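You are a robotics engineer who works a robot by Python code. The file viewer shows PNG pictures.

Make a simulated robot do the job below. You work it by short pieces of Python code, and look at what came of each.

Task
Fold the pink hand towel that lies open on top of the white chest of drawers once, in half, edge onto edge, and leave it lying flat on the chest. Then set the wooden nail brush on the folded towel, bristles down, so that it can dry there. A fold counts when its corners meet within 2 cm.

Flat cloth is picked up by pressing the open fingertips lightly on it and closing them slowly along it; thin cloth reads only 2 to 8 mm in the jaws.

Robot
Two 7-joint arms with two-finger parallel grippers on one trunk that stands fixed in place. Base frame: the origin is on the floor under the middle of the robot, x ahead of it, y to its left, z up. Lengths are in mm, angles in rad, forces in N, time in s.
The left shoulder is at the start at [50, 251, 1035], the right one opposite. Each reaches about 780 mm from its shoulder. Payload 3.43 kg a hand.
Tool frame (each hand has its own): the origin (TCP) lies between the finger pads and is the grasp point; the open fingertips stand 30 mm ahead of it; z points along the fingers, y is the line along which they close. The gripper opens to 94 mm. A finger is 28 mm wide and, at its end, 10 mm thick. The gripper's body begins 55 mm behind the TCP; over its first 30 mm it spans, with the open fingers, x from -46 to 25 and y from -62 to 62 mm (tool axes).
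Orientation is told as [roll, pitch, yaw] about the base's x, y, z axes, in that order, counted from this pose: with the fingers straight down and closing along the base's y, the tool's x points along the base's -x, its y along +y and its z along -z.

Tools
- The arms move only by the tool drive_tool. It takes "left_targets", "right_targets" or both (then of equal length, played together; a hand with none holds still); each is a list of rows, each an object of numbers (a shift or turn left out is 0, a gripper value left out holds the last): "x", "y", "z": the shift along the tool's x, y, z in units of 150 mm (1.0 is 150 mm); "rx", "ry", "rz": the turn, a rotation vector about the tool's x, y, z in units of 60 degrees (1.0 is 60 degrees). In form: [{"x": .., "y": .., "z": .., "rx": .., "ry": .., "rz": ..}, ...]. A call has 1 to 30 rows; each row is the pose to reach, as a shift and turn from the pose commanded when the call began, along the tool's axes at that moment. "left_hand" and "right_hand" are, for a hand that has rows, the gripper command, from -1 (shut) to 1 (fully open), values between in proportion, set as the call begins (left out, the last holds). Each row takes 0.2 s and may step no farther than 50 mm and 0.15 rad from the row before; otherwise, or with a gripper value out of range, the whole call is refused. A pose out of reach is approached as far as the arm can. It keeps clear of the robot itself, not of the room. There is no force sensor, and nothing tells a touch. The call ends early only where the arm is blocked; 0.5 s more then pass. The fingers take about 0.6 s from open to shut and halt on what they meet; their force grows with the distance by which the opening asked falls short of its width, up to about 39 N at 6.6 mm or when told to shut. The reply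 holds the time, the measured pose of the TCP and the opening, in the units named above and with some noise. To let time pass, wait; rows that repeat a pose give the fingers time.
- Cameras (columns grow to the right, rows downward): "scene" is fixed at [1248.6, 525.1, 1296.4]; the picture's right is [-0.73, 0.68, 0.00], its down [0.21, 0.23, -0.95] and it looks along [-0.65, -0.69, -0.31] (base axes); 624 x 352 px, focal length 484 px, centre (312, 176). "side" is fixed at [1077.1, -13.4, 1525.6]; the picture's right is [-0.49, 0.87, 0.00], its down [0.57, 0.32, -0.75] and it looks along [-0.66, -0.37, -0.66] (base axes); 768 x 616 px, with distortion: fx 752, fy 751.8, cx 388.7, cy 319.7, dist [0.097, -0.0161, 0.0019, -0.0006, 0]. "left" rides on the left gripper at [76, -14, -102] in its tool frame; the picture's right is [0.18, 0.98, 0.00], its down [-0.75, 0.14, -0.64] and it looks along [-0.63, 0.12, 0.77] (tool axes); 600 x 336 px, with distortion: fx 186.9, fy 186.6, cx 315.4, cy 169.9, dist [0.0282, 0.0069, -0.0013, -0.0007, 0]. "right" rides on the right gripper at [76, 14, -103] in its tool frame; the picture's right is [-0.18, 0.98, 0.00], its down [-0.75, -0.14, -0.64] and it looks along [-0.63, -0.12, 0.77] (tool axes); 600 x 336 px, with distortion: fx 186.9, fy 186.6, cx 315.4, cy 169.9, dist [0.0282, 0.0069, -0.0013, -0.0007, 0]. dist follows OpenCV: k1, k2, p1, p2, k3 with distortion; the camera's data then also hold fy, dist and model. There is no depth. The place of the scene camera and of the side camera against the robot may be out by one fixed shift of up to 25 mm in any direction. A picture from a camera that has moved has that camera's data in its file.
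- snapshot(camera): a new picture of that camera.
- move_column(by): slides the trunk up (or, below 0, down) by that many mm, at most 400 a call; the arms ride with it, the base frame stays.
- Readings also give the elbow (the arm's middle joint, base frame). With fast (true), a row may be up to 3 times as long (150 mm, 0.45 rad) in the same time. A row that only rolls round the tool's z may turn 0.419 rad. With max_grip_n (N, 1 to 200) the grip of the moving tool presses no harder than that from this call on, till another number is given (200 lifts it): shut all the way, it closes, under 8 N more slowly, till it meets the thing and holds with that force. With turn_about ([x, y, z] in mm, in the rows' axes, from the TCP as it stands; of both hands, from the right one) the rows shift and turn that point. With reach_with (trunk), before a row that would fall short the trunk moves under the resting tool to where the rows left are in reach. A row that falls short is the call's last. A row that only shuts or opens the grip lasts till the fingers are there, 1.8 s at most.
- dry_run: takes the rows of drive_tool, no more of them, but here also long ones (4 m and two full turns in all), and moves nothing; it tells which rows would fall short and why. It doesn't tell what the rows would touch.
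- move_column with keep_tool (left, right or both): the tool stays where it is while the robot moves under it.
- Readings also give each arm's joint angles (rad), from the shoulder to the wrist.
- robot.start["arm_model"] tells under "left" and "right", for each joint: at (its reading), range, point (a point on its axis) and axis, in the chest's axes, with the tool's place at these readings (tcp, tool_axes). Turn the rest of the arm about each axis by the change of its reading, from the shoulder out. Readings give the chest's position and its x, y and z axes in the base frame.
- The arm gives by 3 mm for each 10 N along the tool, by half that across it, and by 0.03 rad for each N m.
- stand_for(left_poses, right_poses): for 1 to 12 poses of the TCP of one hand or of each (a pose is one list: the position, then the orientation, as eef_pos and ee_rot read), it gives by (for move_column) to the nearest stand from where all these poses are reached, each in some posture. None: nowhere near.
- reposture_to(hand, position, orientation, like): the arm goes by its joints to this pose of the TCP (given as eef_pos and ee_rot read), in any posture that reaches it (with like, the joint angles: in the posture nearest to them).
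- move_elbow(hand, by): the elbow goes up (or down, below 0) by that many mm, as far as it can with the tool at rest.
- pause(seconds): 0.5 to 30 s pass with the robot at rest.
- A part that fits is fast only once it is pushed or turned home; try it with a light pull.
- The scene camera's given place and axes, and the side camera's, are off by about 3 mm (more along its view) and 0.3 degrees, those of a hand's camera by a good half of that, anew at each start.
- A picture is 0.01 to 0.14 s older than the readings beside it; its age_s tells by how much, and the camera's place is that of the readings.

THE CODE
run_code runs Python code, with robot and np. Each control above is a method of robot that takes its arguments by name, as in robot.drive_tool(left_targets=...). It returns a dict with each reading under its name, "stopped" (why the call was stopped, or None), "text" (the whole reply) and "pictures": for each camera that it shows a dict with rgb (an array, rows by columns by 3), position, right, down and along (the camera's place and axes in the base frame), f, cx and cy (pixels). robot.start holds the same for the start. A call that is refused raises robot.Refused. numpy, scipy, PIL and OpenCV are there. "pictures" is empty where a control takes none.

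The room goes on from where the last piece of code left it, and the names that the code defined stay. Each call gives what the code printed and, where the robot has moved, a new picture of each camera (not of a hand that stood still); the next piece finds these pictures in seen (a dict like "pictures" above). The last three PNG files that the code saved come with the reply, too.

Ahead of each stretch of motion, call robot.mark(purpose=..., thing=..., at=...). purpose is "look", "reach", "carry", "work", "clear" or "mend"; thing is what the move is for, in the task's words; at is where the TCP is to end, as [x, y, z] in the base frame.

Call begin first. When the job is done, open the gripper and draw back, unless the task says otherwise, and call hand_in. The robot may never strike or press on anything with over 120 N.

Request:
begin()

```text
The code runs in /workdir/runs/start0.
clock: 0.0
left_eef_pos: [400.9, -48.1, 1121.0]
left_ee_rot: [0.0, 0.0, 0.001]
left_gripper_width: 94.1
left_joint angles: [2.08, -0.138, -1.283, 0.967, 1.901, -2.011, 1.257]
left_elbow: [304.3, 190.5, 1180.9]
right_eef_pos: [308.2, -348.5, 1039.8]
right_ee_rot: [0.001, -0.002, -0.002]
right_gripper_width: 94.1
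right_joint angles: [0.061, 2.173, 0.33, 2.051, 2.279, -1.595, 0.576]
right_elbow: [57.4, -492.6, 1209.2]
trunk travel left (down, up): [-250.0, 182.0]
chest position: [0.3, 0.1, 1032.8]
chest axes: [[1.0, 0.0002, 0.0], [-0.0002, 1.0, 0.0], [0.0, 0.0, 1.0]]
at 0 s; pictures: scene, right, left, side
```

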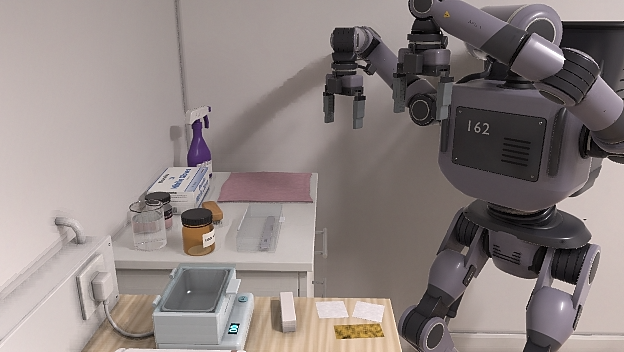

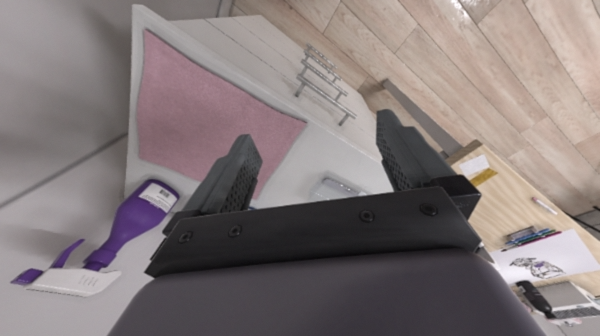

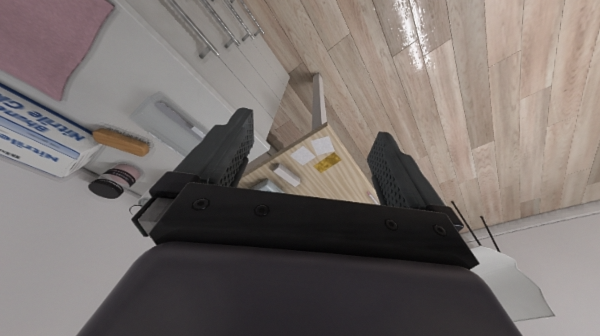

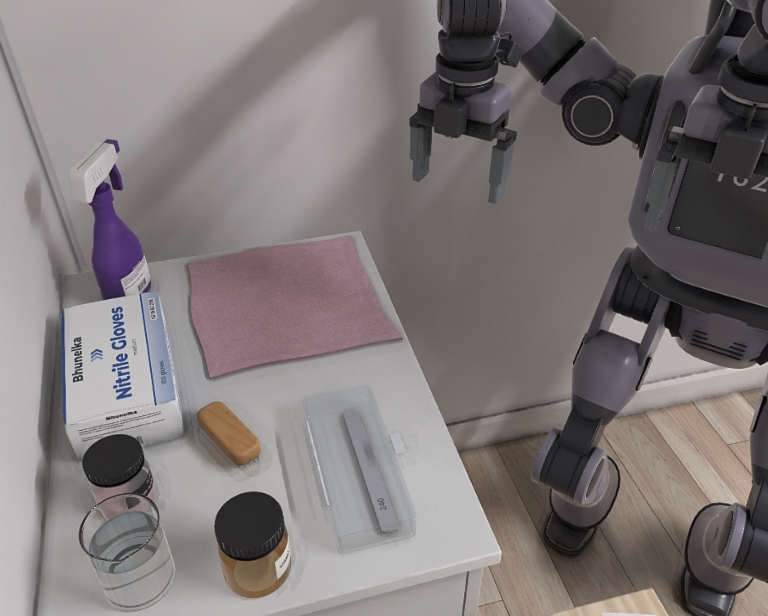

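```python
import numpy as np, cv2
from PIL import Image
S=robot.start
print(S.keys())
for k,v in S['pictures'].items():
    print(k,{a:(b if a!='rgb' else b.shape) for a,b in v.items()})
print(S['arm_model'])
def up(p,box,s,name):
    im=Image.fromarray(p['rgb']).crop(box); im=im.resize((im.width*s,im.height*s),Image.BICUBIC); im.save(name)
up(S['pictures']['side'],(150,200,450,500),4,'a.png')
up(S['pictures']['scene'],(100,140,340,290),5,'b.png')
up(S['pictures']['right'],(100,0,400,230),4,'c.png')
```

```text
dict_keys(['stopped', 'text', 'clock', 'left_eef_pos', 'left_ee_rot', 'left_gripper_width', 'left_joint angles', 'left_elbow', 'right_eef_pos', 'right_ee_rot', 'right_gripper_width', 'right_joint angles', 'right_elbow', 'trunk travel left (down, up)', 'chest position', 'chest axes', 'pictures', 'arm_model'])
scene {'position': array([1248.6,  525.1, 1296.4]), 'right': array([-0.7286,  0.6849,  0.    ]), 'down': array([ 0.2115,  0.225 , -0.9511]), 'along': array([-0.6515, -0.693 , -0.3088]), 'f': 483.6, 'cx': 312.0, 'cy': 176.0, 'age_s': 0.098, 'rgb': (352, 624, 3)}
right {'position': array([ 230.5, -335.4, 1141.1]), 'right': array([1.856e-01, 9.826e-01, 1.000e-04]), 'down': array([ 0.7522, -0.1422,  0.6435]), 'along': array([ 0.6323, -0.1193, -0.7655]), 'f': 186.9, 'cx': 315.4, 'cy': 169.9, 'fy': 186.6, 'dist': array([ 0.0282,  0.0069, -0.0013, -0.0007,  0.    ]), 'model': 'radial', 'age_s': 0.121, 'rgb': (336, 600, 3)}
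left {'position': array([ 324.1,  -62.2, 1221. ]), 'right': array([-1.861e-01,  9.825e-01,  4.000e-04]), 'down': array([0.7538, 0.1425, 0.6415]), 'along': array([ 0.6302,  0.1197, -0.7672]), 'f': 186.9, 'cx': 315.4, 'cy': 169.9, 'fy': 186.6, 'dist': array([ 0.0282,  0.0069, -0.0013, -0.0007,  0.    ]), 'model': 'radial', 'age_s': 0.125, 'rgb': (336, 600, 3)}
side {'position': array([1077.1,  -13.4, 1525.6]), 'right': array([-0.4907,  0.8714,  0.    ]), 'down': array([ 0.5729,  0.3226, -0.7534]), 'along': array([-0.6565, -0.3697, -0.6575]), 'f': 752.0, 'cx': 388.7, 'cy': 319.7, 'fy': 751.8, 'dist': array([ 0.097 , -0.0161,  0.0019, -0.0006,  0.    ]), 'model': 'radial', 'age_s': 0.104, 'rgb': (616, 768, 3)}
{'left': {'at': [2.07956, -0.1384, -1.28194, 0.96761, 1.89979, -2.0101, 1.25576], 'range': [[-1.15192, 2.96706], [-0.40143, 2.56563], [-2.56563, 2.56563], [0.03491, 2.51327], [-2.86234, 2.86234], [-2.00713, 2.00713], [-3.00197, 3.00197]], 'point': [[50.0, 186.7, 0.0], [50.0, 251.1, 0.0], [127.2, 238.8, 43.1], [302.3, 191.1, 147.3], [345.4, 120.3, 192.3], [400.5, -48.1, 275.7], [400.5, -48.1, 220.7]], 'axis': [[0.0, -1.0, 0.0], [-0.4871, 0.0, 0.8733], [-0.865, 0.138, -0.4825], [0.4326, -0.2821, -0.8563], [-0.2813, 0.8602, -0.4254], [-0.9504, -0.311, -0.0004], [-0.0005, 0.0, 1.0]], 'slides': [False, False, False, False, False, False, False], 'tcp': [400.6, -48.2, 85.7], 'tool_axes': [[-1.0, -0.0012, -0.0005], [-0.0012, 1.0, 0.0], [0.0005, 0.0, -1.0]]}, 'right': {'at': [0.06039, 2.17346, 0.32987, 2.05059, 2.27957, -1.59541, 0.57631], 'range': [[-1.15192, 2.96706], [-0.40143, 2.56563], [-2.56563, 2.56563], [0.03491, 2.51327], [-2.86234, 2.86234], [-2.00713, 2.00713], [-3.00197, 3.00197]], 'point': [[50.0, -186.7, 0.0], [50.0, -251.1, 0.0], [46.9, -324.7, 50.5], [58.4, -492.6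, 174.9], [143.7, -455.5, 190.2], [308.0, -349.1, 195.3], [308.1, -349.1, 140.3]], 'axis': [[0.0, -1.0, 0.0], [-0.9982, 0.0, -0.0603], [-0.0342, -0.8238, 0.5658], [-0.3703, 0.5363, 0.7584], [0.8392, 0.5432, 0.0257], [0.5434, -0.8395, 0.0007], [0.0013, 0.0, -1.0]], 'slides': [False, False, False, False, False, False, False], 'tcp': [308.3, -349.1, 5.3], 'tool_axes': [[-1.0, 0.0018, -0.0013], [0.0018, 1.0, 0.0], [0.0013, 0.0, -1.0]]}}
at 0 s; pictures: a.png, b.png, c.png
```

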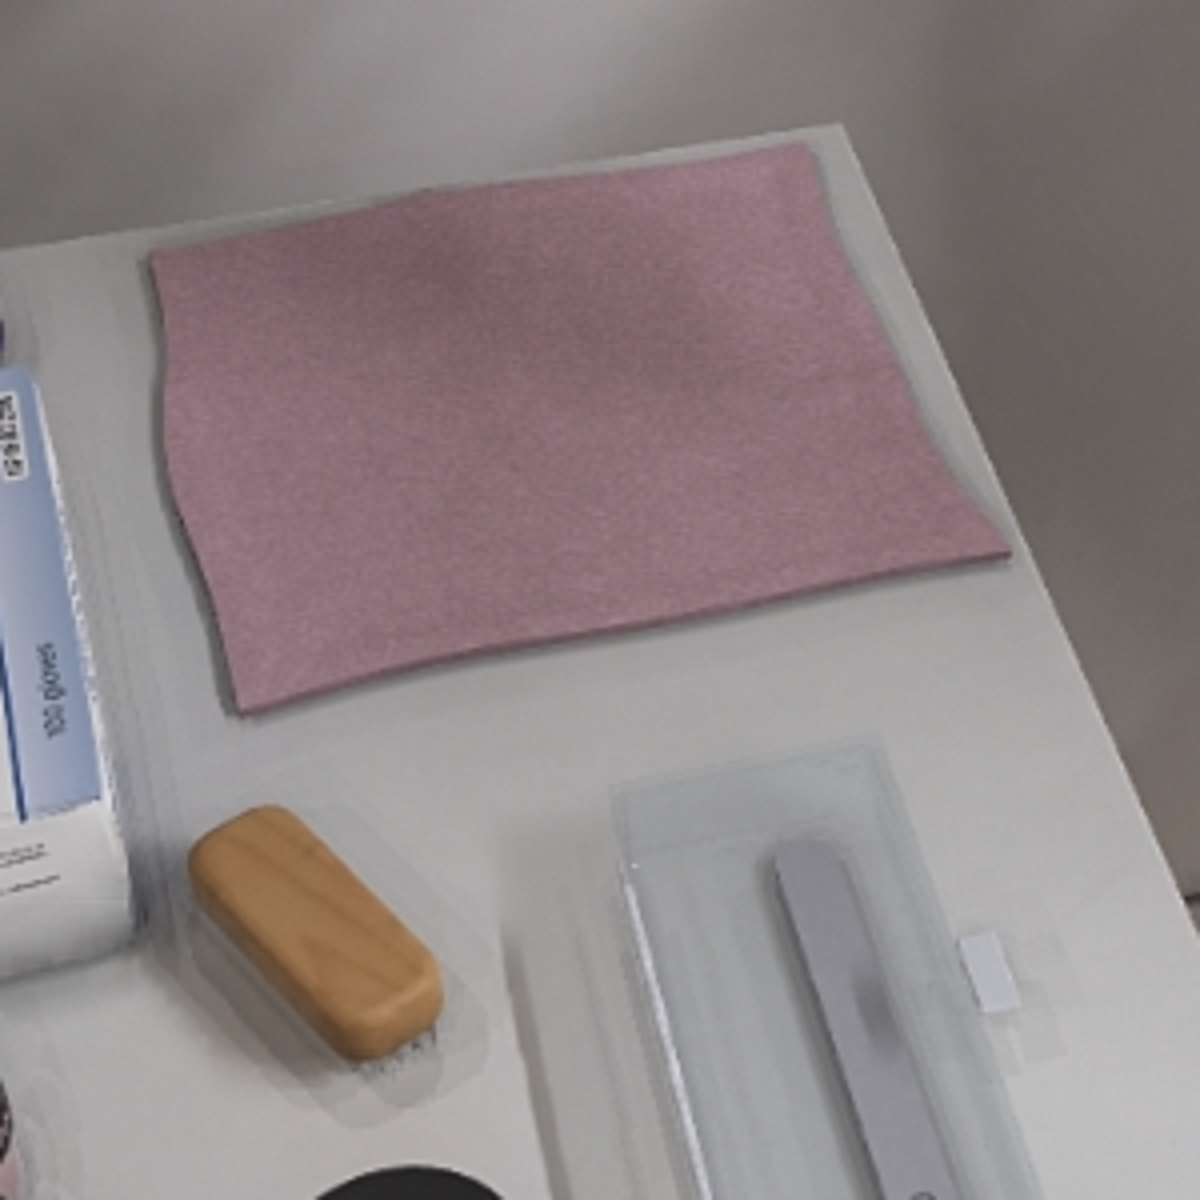

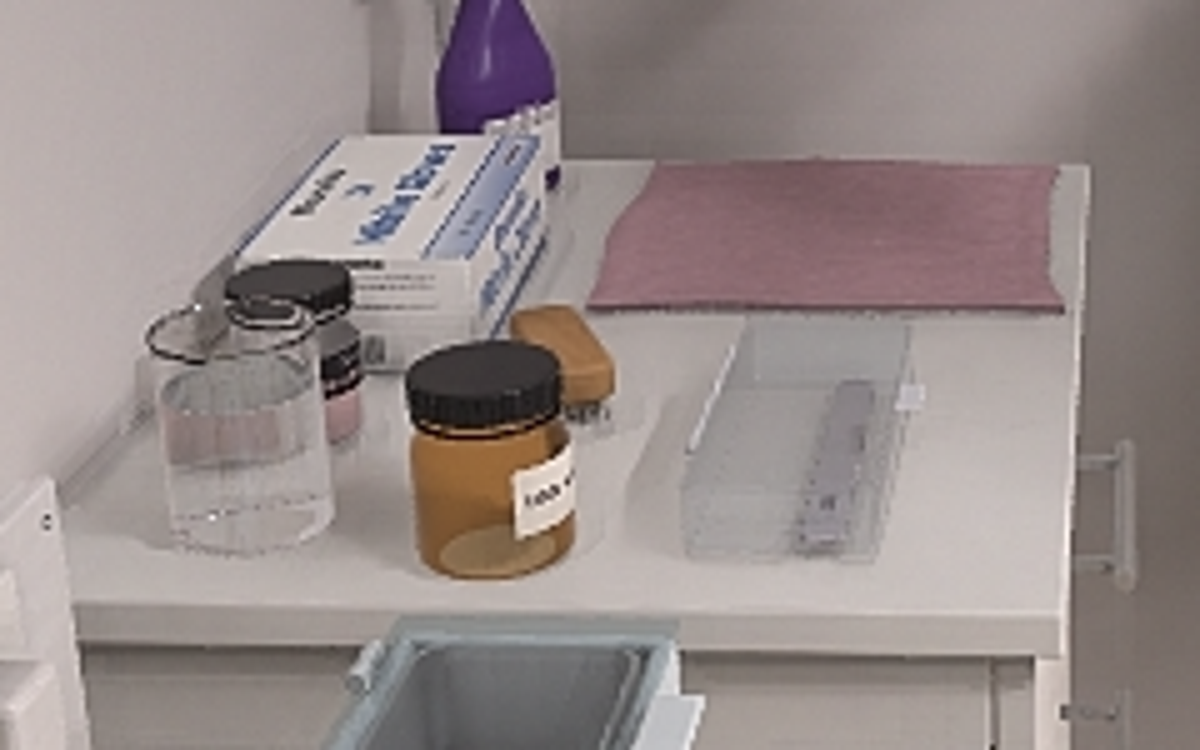

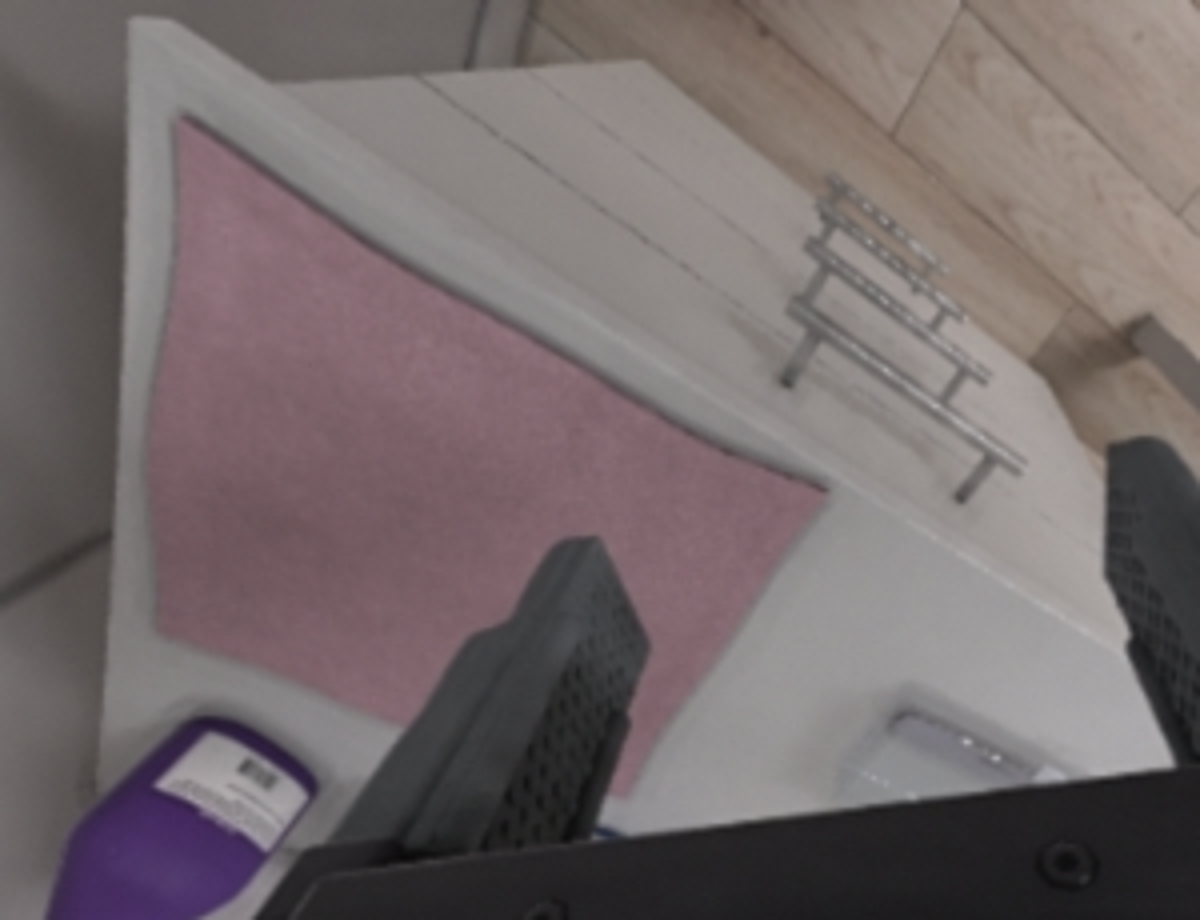

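```python
from scipy.optimize import least_squares
from scipy.spatial.transform import Rotation as Rot
def Kd(p):
    K=np.array([[p['f'],0,p['cx']],[0,p.get('fy',p['f']),p['cy']],[0,0,1.]])
    return K,np.array(p.get('dist',np.zeros(5)),float)
def Rc(p): return np.array([p['right'],p['down'],p['along']],float)
def ray(p,uv):
    K,d=Kd(p)
    n=cv2.undistortPointsIter(np.array([[uv]],float),K,d,None,None,(3,100,1e-9))[0,0]
    v=Rc(p).T@np.array([n[0],n[1],1]); return np.array(p['position'],float),v/np.linalg.norm(v)
def proj(p,X,sh=0):
    K,d=Kd(p); X=np.atleast_2d(np.array(X,float))
    c=(X-np.array(p['position'])-sh)@Rc(p).T
    return cv2.projectPoints(c,np.zeros(3),np.zeros(3),K,d)[0][:,0]
def onz(p,uv,z,sh=0):
    o,v=ray(p,uv); o=o+sh; return o+v*(z-o[2])/v[2]
def tri(obs):
    A=np.zeros((3,3));b=np.zeros(3)
    for p,uv in obs:
        o,v=ray(p,uv);M=np.eye(3)-np.outer(v,v);A+=M;b+=M@o
    X=np.linalg.solve(A,b)
    return X,[np.round(proj(p,X)[0]-uv,1) for p,uv in obs]
P=S['pictures']
sd=lambda x,y:(150+x/4-.5,200+y/4-.5)
sc=lambda x,y:(100+x/5-.5,140+y/5-.5)
rt=lambda x,y:(100+x/4-.5,y/4-.5)
pts={'A(far front)':dict(side=sd(808,143),scene=sc(1059,167),right=rt(178,117)),
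'B(near front)':dict(side=sd(1011,551),scene=sc(1064,308),right=rt(828,491)),
'C(near back)':dict(side=sd(243,709),scene=sc(587,304),right=rt(622,800),left=(61,100)),
'D(far back)':dict(side=sd(150,254),scene=sc(657,165),right=rt(156,632)),
'chest corner':dict(side=sd(841,123),scene=sc(1089,166),right=rt(131,19)),
'chest corner near':dict(side=(500,549),scene=sc(1062,614))}
for k,o in pts.items():
    print(k,tri([(P[c],uv) for c,uv in o.items()]))
    print('   fixed only',tri([(P[c],uv) for c,uv in o.items() if c in('side','scene')]))
up(P['left'],(0,0,300,230),4,'a.png')
```

```text
A(far front) (array([ 214.425695  , -571.00221633,  815.68255773]), [array([-0.8, -0.1]), array([1.5, 0.6]), array([-1.1,  2.9])])
   fixed only (array([ 225.55256719, -564.0454028 ,  822.9771445 ]), [array([-0.9,  0.8]), array([ 0.5, -0.3])])
B(near front) (array([ 386.86171946, -382.94428898,  812.99667832]), [array([-1.7, -1.8]), array([1.8, 1.3]), array([-0.4,  2. ])])
   fixed only (array([ 400.97108061, -373.76699101,  823.90718114]), [array([-0.7,  0.6]), array([ 0.4, -0.3])])
C(near back) (array([ 579.16719526, -564.45341251,  810.07284731]), [array([0.1, 0.5]), array([1.9, 3. ]), array([0.3, 0.9]), array([-7.6,  0.4])])
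   fixed only (array([ 590.08978183, -553.64529282,  825.31926304]), [array([-0.6,  0.4]), array([ 0.3, -0.1])])
D(far back) (array([ 403.39147278, -756.13778313,  812.82045107]), [array([-0.7,  0.2]), array([1.4, 1.3]), array([-2.1,  2.2])])
   fixed only (array([ 413.81651242, -745.2501897 ,  822.91275009]), [array([-0.9,  0.6]), array([ 0.5, -0.2])])
chest corner (array([ 190.91032575, -568.35534764,  812.15397626]), [array([-0.3,  0.1]), array([1.3, 0.5]), array([-1.4,  3. ])])
   fixed only (array([ 199.45678803, -563.77954823,  817.74740465]), [array([-0.6,  0.6]), array([ 0.4, -0.3])])
chest corner near (array([ 632.30608539, -129.8683292 ,  816.49968357]), [array([-0.5,  0.4]), array([ 0.3, -0.2])])
   fixed only (array([ 632.30608539, -129.8683292 ,  816.49968357]), [array([-0.5,  0.4]), array([ 0.3, -0.2])])
at 0 s; pictures: a.png
```

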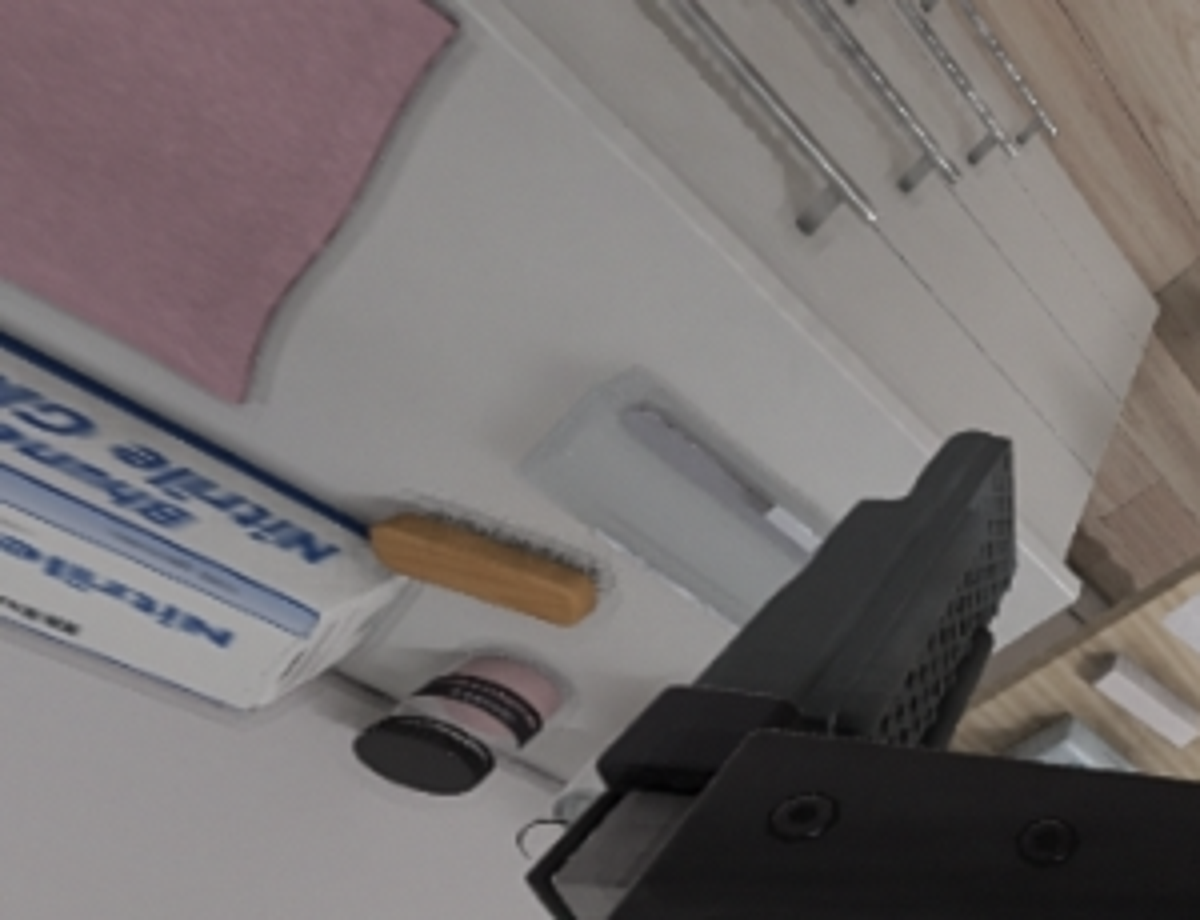

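```python
def Rtool(rot):
    return Rot.from_euler('xyz',rot).as_matrix()@np.diag([-1.,1,-1])
def tips(pos,rot,w):
    R=Rtool(rot);out=[]
    for s in(-1,1):
        for xx in(-14,14):
            for yy in (w/2,w/2+10):
                out.append(np.array(pos)+R@np.array([xx,s*yy,30]))
    return np.array(out)
def overlay(p,X,box,s,name,sh=0,col=(255,0,0)):
    im=Image.fromarray(p['rgb']).crop(box); im=np.array(im.resize((im.width*s,im.height*s),Image.BICUBIC))
    for u in proj(p,X,sh):
        cv2.circle(im,(int((u[0]+.5-box[0])*s),int((u[1]+.5-box[1])*s)),3,col,-1)
    Image.fromarray(im).save(name)
T=np.vstack([tips(S['right_eef_pos'],S['right_ee_rot'],94),tips(S['left_eef_pos'],S['left_ee_rot'],94)])
overlay(P['side'],T,(390,90,700,250),4,'a.png')
overlay(P['scene'],T,(310,60,460,140),8,'b.png')
overlay(P['right'],T[:8],(180,80,480,230),4,'c.png')
```

```text
at 0 s; pictures: a.png, b.png, c.png
```

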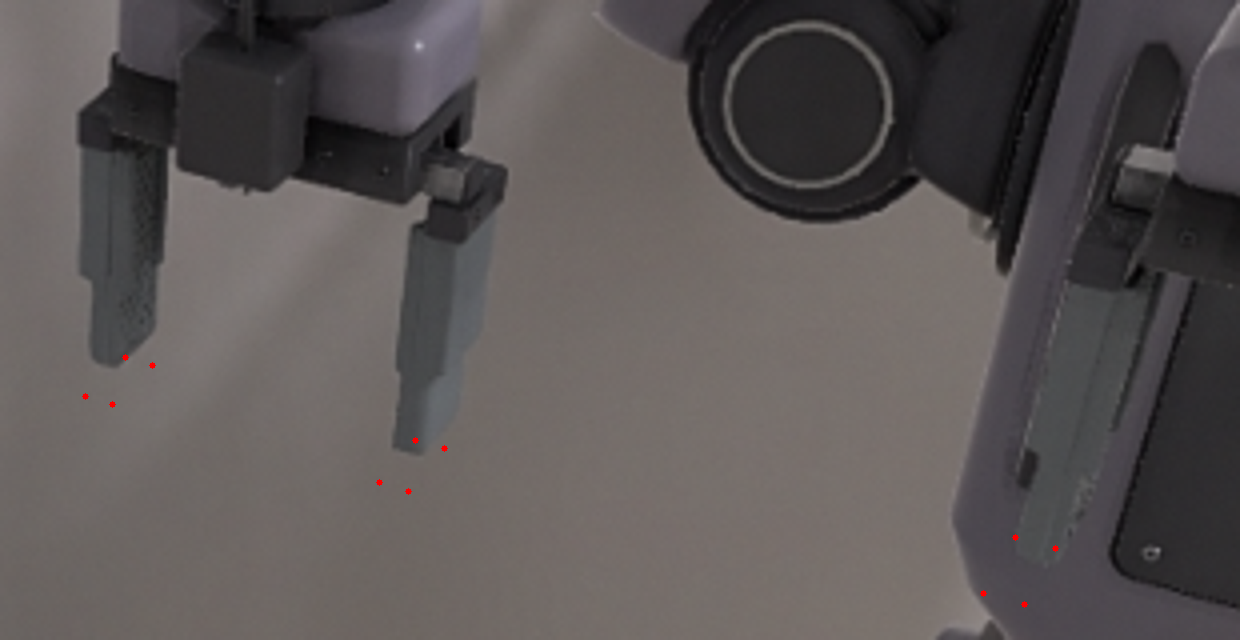

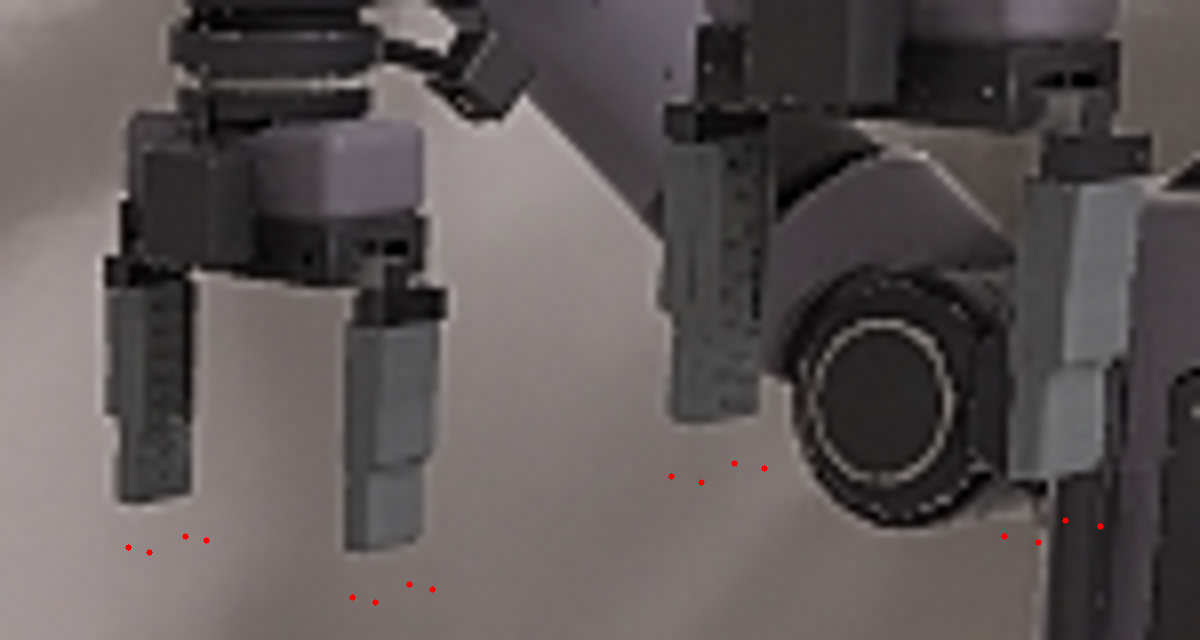

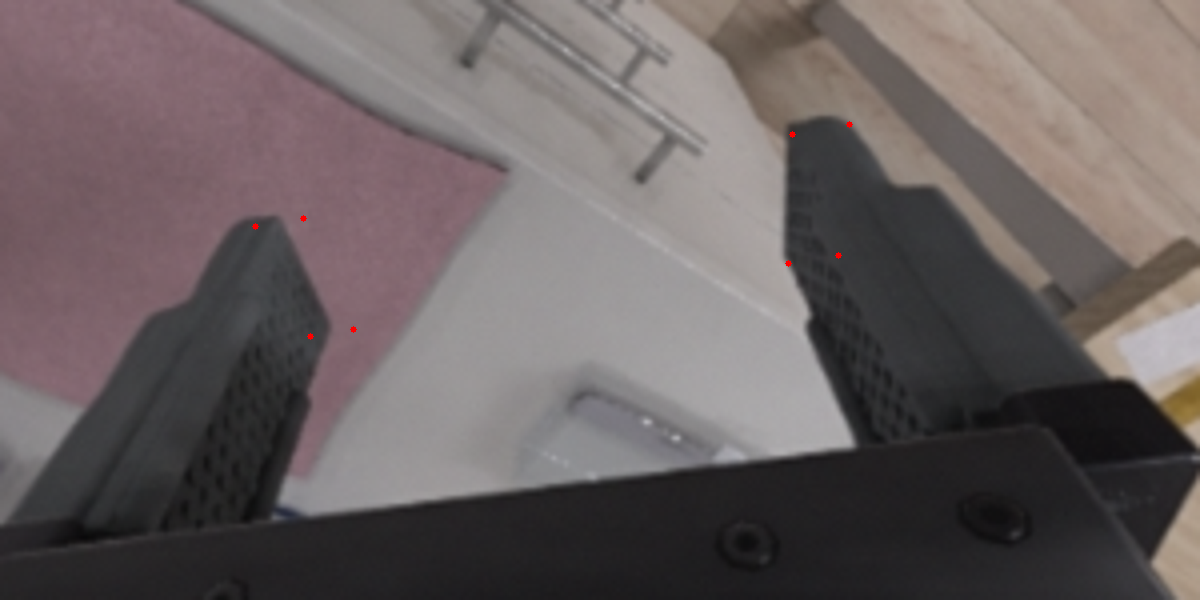

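```python
cen=T.reshape(4,4,3).mean(1)
fo={'side':{0:(6/4,-37/4),1:(14/4,-36/4),2:(28/4,-38/4)},'scene':{0:(-12/8,-48/8),1:(-9/8,-49/8),2:(-2/8,-58/8),3:(4/8,-60/8)}}
fobs=[(c,cen[i],proj(P[c],cen[i])[0]+np.array(o)) for c in fo for i,o in fo[c].items()]
lf=lambda x,y:(x/4-.5,y/4-.5)
pts['B(near front)']['left']=lf(457,28)
pts['C(near back)']['left']=lf(241,403)
pts['chest corner near']['left']=lf(1079,584)
names=list(pts)
cams=['side','scene','right','left']
def adj(p,dp,dr):
    q=dict(p); q['position']=np.array(p['position'])+dp
    R=Rot.from_rotvec(dr).as_matrix()
    for k in('right','down','along'): q[k]=R@np.array(p[k])
    return q
def unpack(x):
    sh=x[:3]; C={}
    for i,c in enumerate(cams):
        C[c]=adj(P[c],x[3+6*i:6+6*i]+(sh if i<2 else 0),x[6+6*i:9+6*i])
    return sh,C,x[27:].reshape(-1,3)
def res(x):
    sh,C,X=unpack(x); r=[sh/15]
    for i,c in enumerate(cams):
        k=1 if i<2 else .7
        r+= [x[3+6*i:6+6*i]/(2.5*k),x[6+6*i:9+6*i]/(0.005*k)]
    for j,n in enumerate(names):
        for c,uv in pts[n].items(): r.append((proj(C[c],X[j])[0]-uv)/0.7)
    for c,Xf,uv in fobs: r.append((proj(C[c],Xf)[0]-uv)/0.8)
    r.append((X[:4,2]-X[:4,2].mean())/1.5); r.append([(X[4,2]-X[5,2])/0.7])
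    return np.concatenate(r)
x0=np.concatenate([np.zeros(27)]+[tri([(P[c],uv) for c,uv in pts[n].items()])[0] for n in names])
so=least_squares(res,x0,x_scale='jac')
sh,C,X=unpack(so.x)
np.set_printoptions(suppress=True,precision=2,linewidth=150)
print(sh,so.cost); print(so.x[3:27].reshape(4,6)*[1,1,1,57.3,57.3,57.3])
for n,x in zip(names,X): print(n,x)
print(np.round(res(so.x),1))
cov=np.linalg.inv(so.jac.T@so.jac); print(np.sqrt(np.diag(cov))[27:].reshape(-1,3))
```

```text
[ -9.61  -2.29 -16.45] 11.332595154618568
[[-0.89  0.21  0.14 -0.05 -0.18  0.25]
 [ 0.63 -0.27 -0.6   0.17  0.08  0.09]
 [ 0.84  0.93 -1.17  0.21  0.04  0.06]
 [ 0.32  0.07  0.6   0.07 -0.15 -0.22]]
A(far front) [ 212.17 -573.74  801.05]
B(near front) [ 389.24 -381.09  802.15]
C(near back) [ 579.81 -562.43  802.81]
D(far back) [ 403.79 -754.38  801.83]
chest corner [ 187.53 -572.98  794.54]
chest corner near [ 620.46 -135.07  794.23]
[-0.6 -0.2 -1.1 -0.4  0.1  0.1 -0.2 -0.6  0.9  0.3 -0.1 -0.2  0.6  0.3  0.3  0.5  0.5 -0.7  1.1  0.2  0.3  0.2  0.   0.3  0.4 -0.7 -1.1 -0.2 -0.5
  0.4 -0.4  0.2  0.1 -0.1 -0.1  0.2  0.1 -0.5  0.9  0.6 -0.6 -0.3 -0.  -0.3  0.1  0.8 -0.7 -0.1 -0.3 -0.2 -0.1 -0.1 -0.6  0.3 -0.4 -0.1  0.8 -0.2
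  0.5 -0.2 -0.2  0.2 -0.6  0.6  0.8 -0.9  1.9  0.4  0.5 -0.3  0.5  0.5 -0.2  0.5 -0.   0.2 -0.  -0.5 -0.2 -0.9 -0.3 -0.6  0.1  0.6 -0.1  0.4]
[[1.9  2.08 1.96]
 [1.42 1.35 1.71]
 [1.61 2.   1.9 ]
 [1.84 2.78 2.02]
 [1.97 2.07 1.82]
 [1.82 1.17 1.78]]
at 0 s; pictures: none, as the robot has not moved
```

```python
ZT=794.5
O=X[4].copy(); O[2]=0
U=(X[5]-X[4]);U[2]=0;U/=np.linalg.norm(U); V=np.array([U[1],-U[0],0])
print(U,V,np.degrees(np.arctan2(U[1],U[0])))
def uvz(p): p=np.array(p,float); return np.array([(p-O)@U,(p-O)@V,p[2]])
def W(u,v,z): return O+u*U+v*V+np.array([0,0,z])
for n,x in zip(names,X): print(n,uvz(x))
for uv in[(470,449),(600,424),(760,400)]: print('floor/wall side',uvz(onz(C['side'],uv,0)))
print('wall right cam',uvz(onz(C['right'],rt(515,63),0)),uvz(onz(C['right'],rt(528,5),0)))
print('shoulder',uvz([50,-251,1035]),'elbow',uvz(S['right_elbow']),'tcp',uvz(S['right_eef_pos']))
up(P['side'],(420,340,768,520),3,'a.png')
up(P['side'],(40,120,300,500),3,'b.png')
up(P['scene'],(140,80,260,260),6,'c.png')
```

```text
[0.7  0.71 0.  ] [ 0.71 -0.7   0.  ] 45.32712044744119
A(far front) [ 16.78  18.06 801.05]
B(near front) [278.27   8.54 802.15]
C(near back) [283.3  271.55 802.81]
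D(far back) [ 23.04 281.33 801.83]
chest corner [  0.     0.   794.54]
chest corner near [615.79   0.   794.23]
floor/wall side [-108.76 -292.92    0.  ]
floor/wall side [ -96.83 -647.45   -0.  ]
floor/wall side [  -63.77 -1091.45     0.  ]
wall right cam [-114.65  105.77    0.  ] [-116.64   49.38    0.  ]
shoulder [ 132.28 -324.17 1035.  ] elbow [ -34.33 -149.05 1209.2 ] tcp [ 244.47  -72.   1039.8 ]
at 0 s; pictures: a.png, b.png, c.png
```

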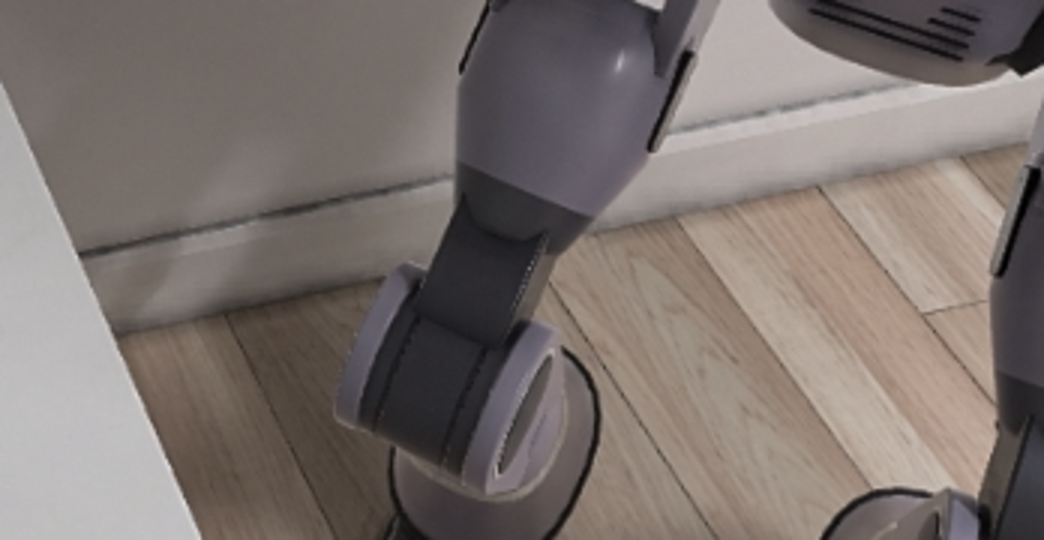

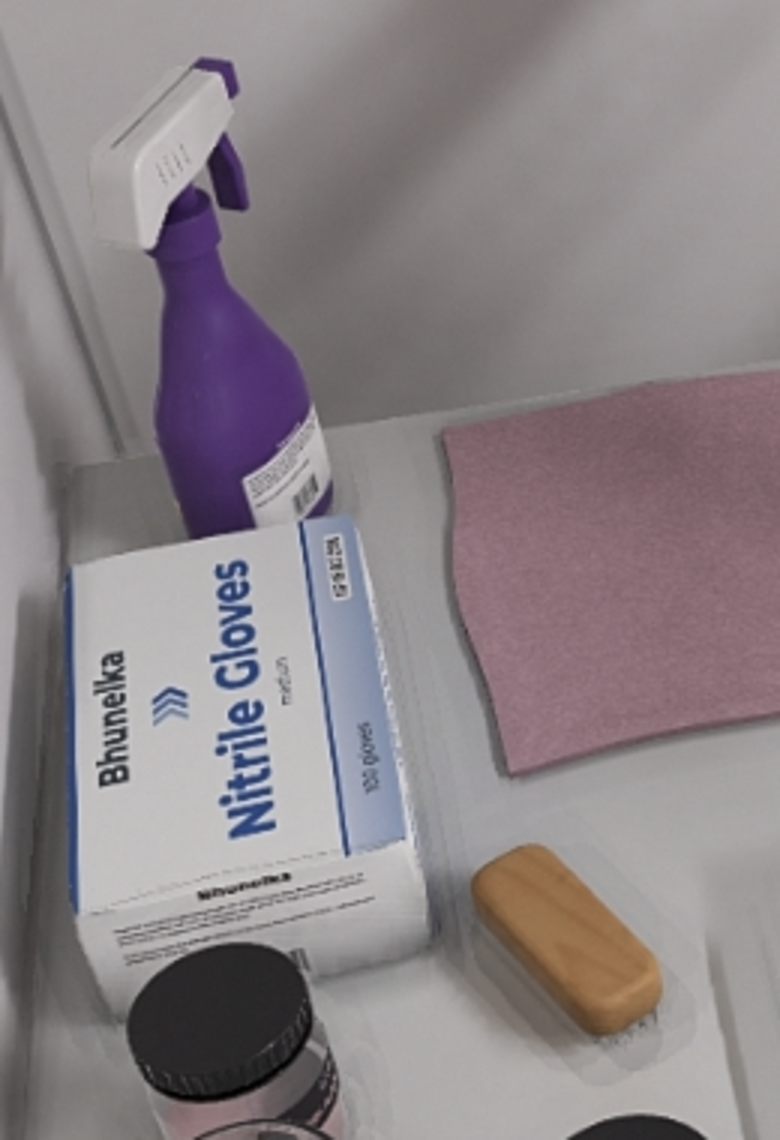

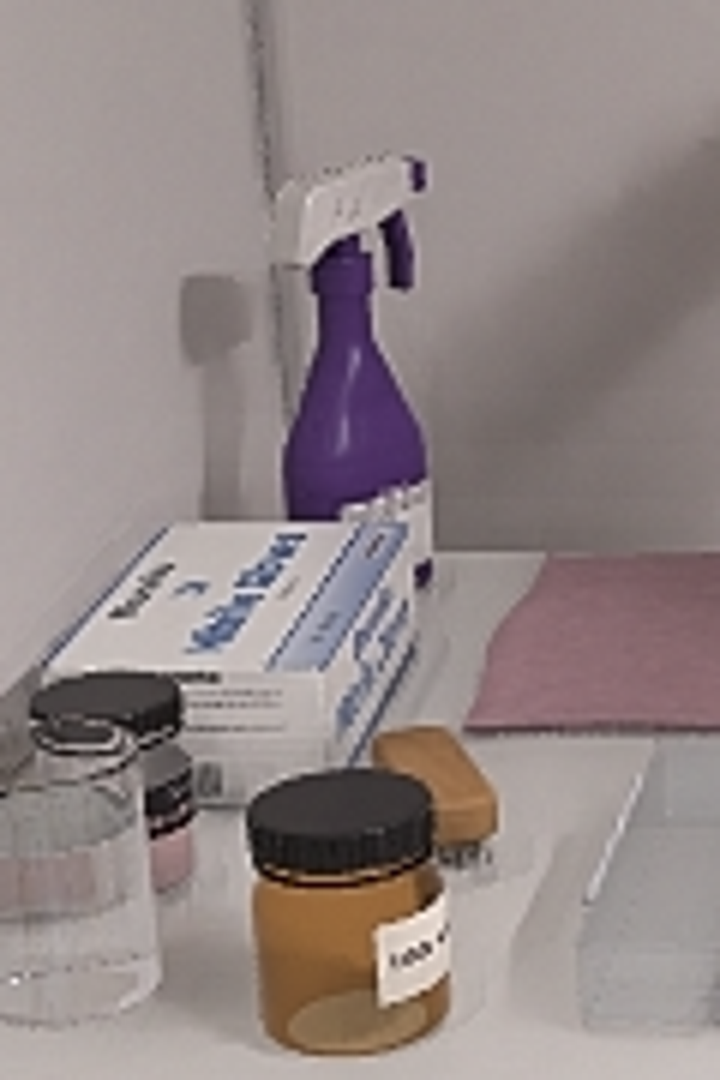

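```python
s3=lambda x,y:(40+x/3-.5,120+y/3-.5)
c6=lambda x,y:(140+x/6-.5,80+y/6-.5)
def t2(**o):
    Xx,e=tri([(C[c],uv) for c,uv in o.items()]); return uvz(Xx),e
print('box top near front',t2(side=s3(408,840),scene=c6(325,672),left=lf(316,640)))
print('box top far front',t2(side=s3(355,516),scene=c6(408,522)))
print('box top near back',t2(side=s3(76,912),scene=c6(42,672)))
print('nozzle',t2(side=s3(228,75),scene=c6(418,172)))
print('amber lid',t2(side=(250,517),scene=c6(341,800)))
print('pink lid',t2(side=(113,455),scene=c6(107,698),left=lf(422,762)))
print('brush top centre',t2(side=sd(312,910),scene=c6(434,762),left=lf(480,585)))
print('clear box corners',uvz(onz(C['side'],sd(614,790),ZT+30)),uvz(onz(C['side'],sd(882,738),ZT+30)), t2(side=sd(614,790),scene=sc(747,322)),t2(side=sd(882,738),scene=sc(912,322)))
for uv in [(420+115/3,340+333/3),(420+340/3,340+295/3),(420+680/3,340+217/3),(420+960/3,340+156/3)]: print(uvz(onz(C['side'],uv,0)))
# towel outline
def towel_mask(rgb):
    r=rgb.astype(float); m=((r[...,0]-r[...,1])>14)&((r[...,2]-r[...,1])>1)&((r[...,0]-r[...,2])>5)
    m=cv2.morphologyEx(m.astype(np.uint8),cv2.MORPH_OPEN,np.ones((2,2),np.uint8))
    n,l,st,_=cv2.connectedComponentsWithStats(m); i=1+np.argmax(st[1:,4]); return (l==i).astype(np.uint8)
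def topview(p,z,name=None,ur=(-30,480),vr=(-40,340),s=2.5,grid=True):
    us=np.arange(ur[0],ur[1],1/s); vs=np.arange(vr[0],vr[1],1/s)
    uu,vv=np.meshgrid(us,vs)
    Xs=O+uu.reshape(-1,1)*U+vv.reshape(-1,1)*V+[0,0,z]
    K,d=Kd(p); c=(Xs-np.array(p['position']))@Rc(p).T
    x=c[:,0]/c[:,2];y=c[:,1]/c[:,2];r2=x*x+y*y;k=1+d[0]*r2+d[1]*r2*r2
    xd=x*k+2*d[2]*x*y+d[3]*(r2+2*x*x); yd=y*k+d[2]*(r2+2*y*y)+2*d[3]*x*y
    mx=(K[0,0]*xd+K[0,2]);my=(K[1,1]*yd+K[1,2]); mx[c[:,2]<0]=-10
    im=cv2.remap(p['rgb'],mx.reshape(uu.shape).astype(np.float32),my.reshape(uu.shape).astype(np.float32),cv2.INTER_CUBIC)
    if grid:
        for u in range(int(np.ceil(ur[0]/50))*50,ur[1],50):
            for v in range(int(np.ceil(vr[0]/50))*50,vr[1],50):
                q=(int((u-ur[0])*s),int((v-vr[0])*s)); cv2.drawMarker(im,q,(0,200,0),cv2.MARKER_CROSS,8)
                if v==0: cv2.putText(im,str(u),(q[0]+3,q[1]-5),0,.45,(0,0,255))
                if u==int(np.ceil(ur[0]/50))*50: cv2.putText(im,str(v),(q[0]+3,q[1]+14),0,.45,(0,0,255))
    if name: Image.fromarray(im).save(name)
    return im
topview(C['side'],802,'a.png');topview(C['right'],802,'b.png');topview(C['left'],802,'c.png');
```

```text
box top near front (array([379.38, 308.84, 870.  ]), [array([0.1, 0.5]), array([-1.4, -2.6]), array([ 4.1, -2.1])])
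box top far front (array([165.23, 319.93, 863.97]), [array([-0.5,  0.3]), array([ 0.2, -0.1])])
box top near back (array([369.24, 429.68, 857.91]), [array([-0.2,  0.1]), array([ 0.1, -0. ])])
nozzle (array([  26.6 ,  337.16, 1012.14]), [array([-0.7,  0.5]), array([ 0.4, -0.1])])
amber lid (array([568.86, 248.55, 884.16]), [array([-0.4,  0.3]), array([ 0.2, -0.1])])
pink lid (array([449.04, 374.18, 877.79]), [array([0.3, 0.6]), array([-0.3, -0.5]), array([ 0.3, -0.3])])
brush top centre (array([403.07, 257.81, 833.89]), [array([ 0.3, -0.5]), array([-0.6, -0.5]), array([ 1.1, -0.5])])
clear box corners [372.57 164.29 824.5 ] [373.85  79.26 824.5 ] (array([380.58, 165.97, 832.41]), [array([-0.7,  0.5]), array([ 0.4, -0.2])]) (array([383.85,  82.2 , 834.72]), [array([-0.4,  0.3]), array([ 0.3, -0.1])])
[-110.66 -262.3     0.  ]
[ -98.09 -461.27    0.  ]
[-101.44 -783.92    0.  ]
[ -102.37 -1059.46     0.  ]
at 0 s; pictures: a.png, b.png, c.png
```

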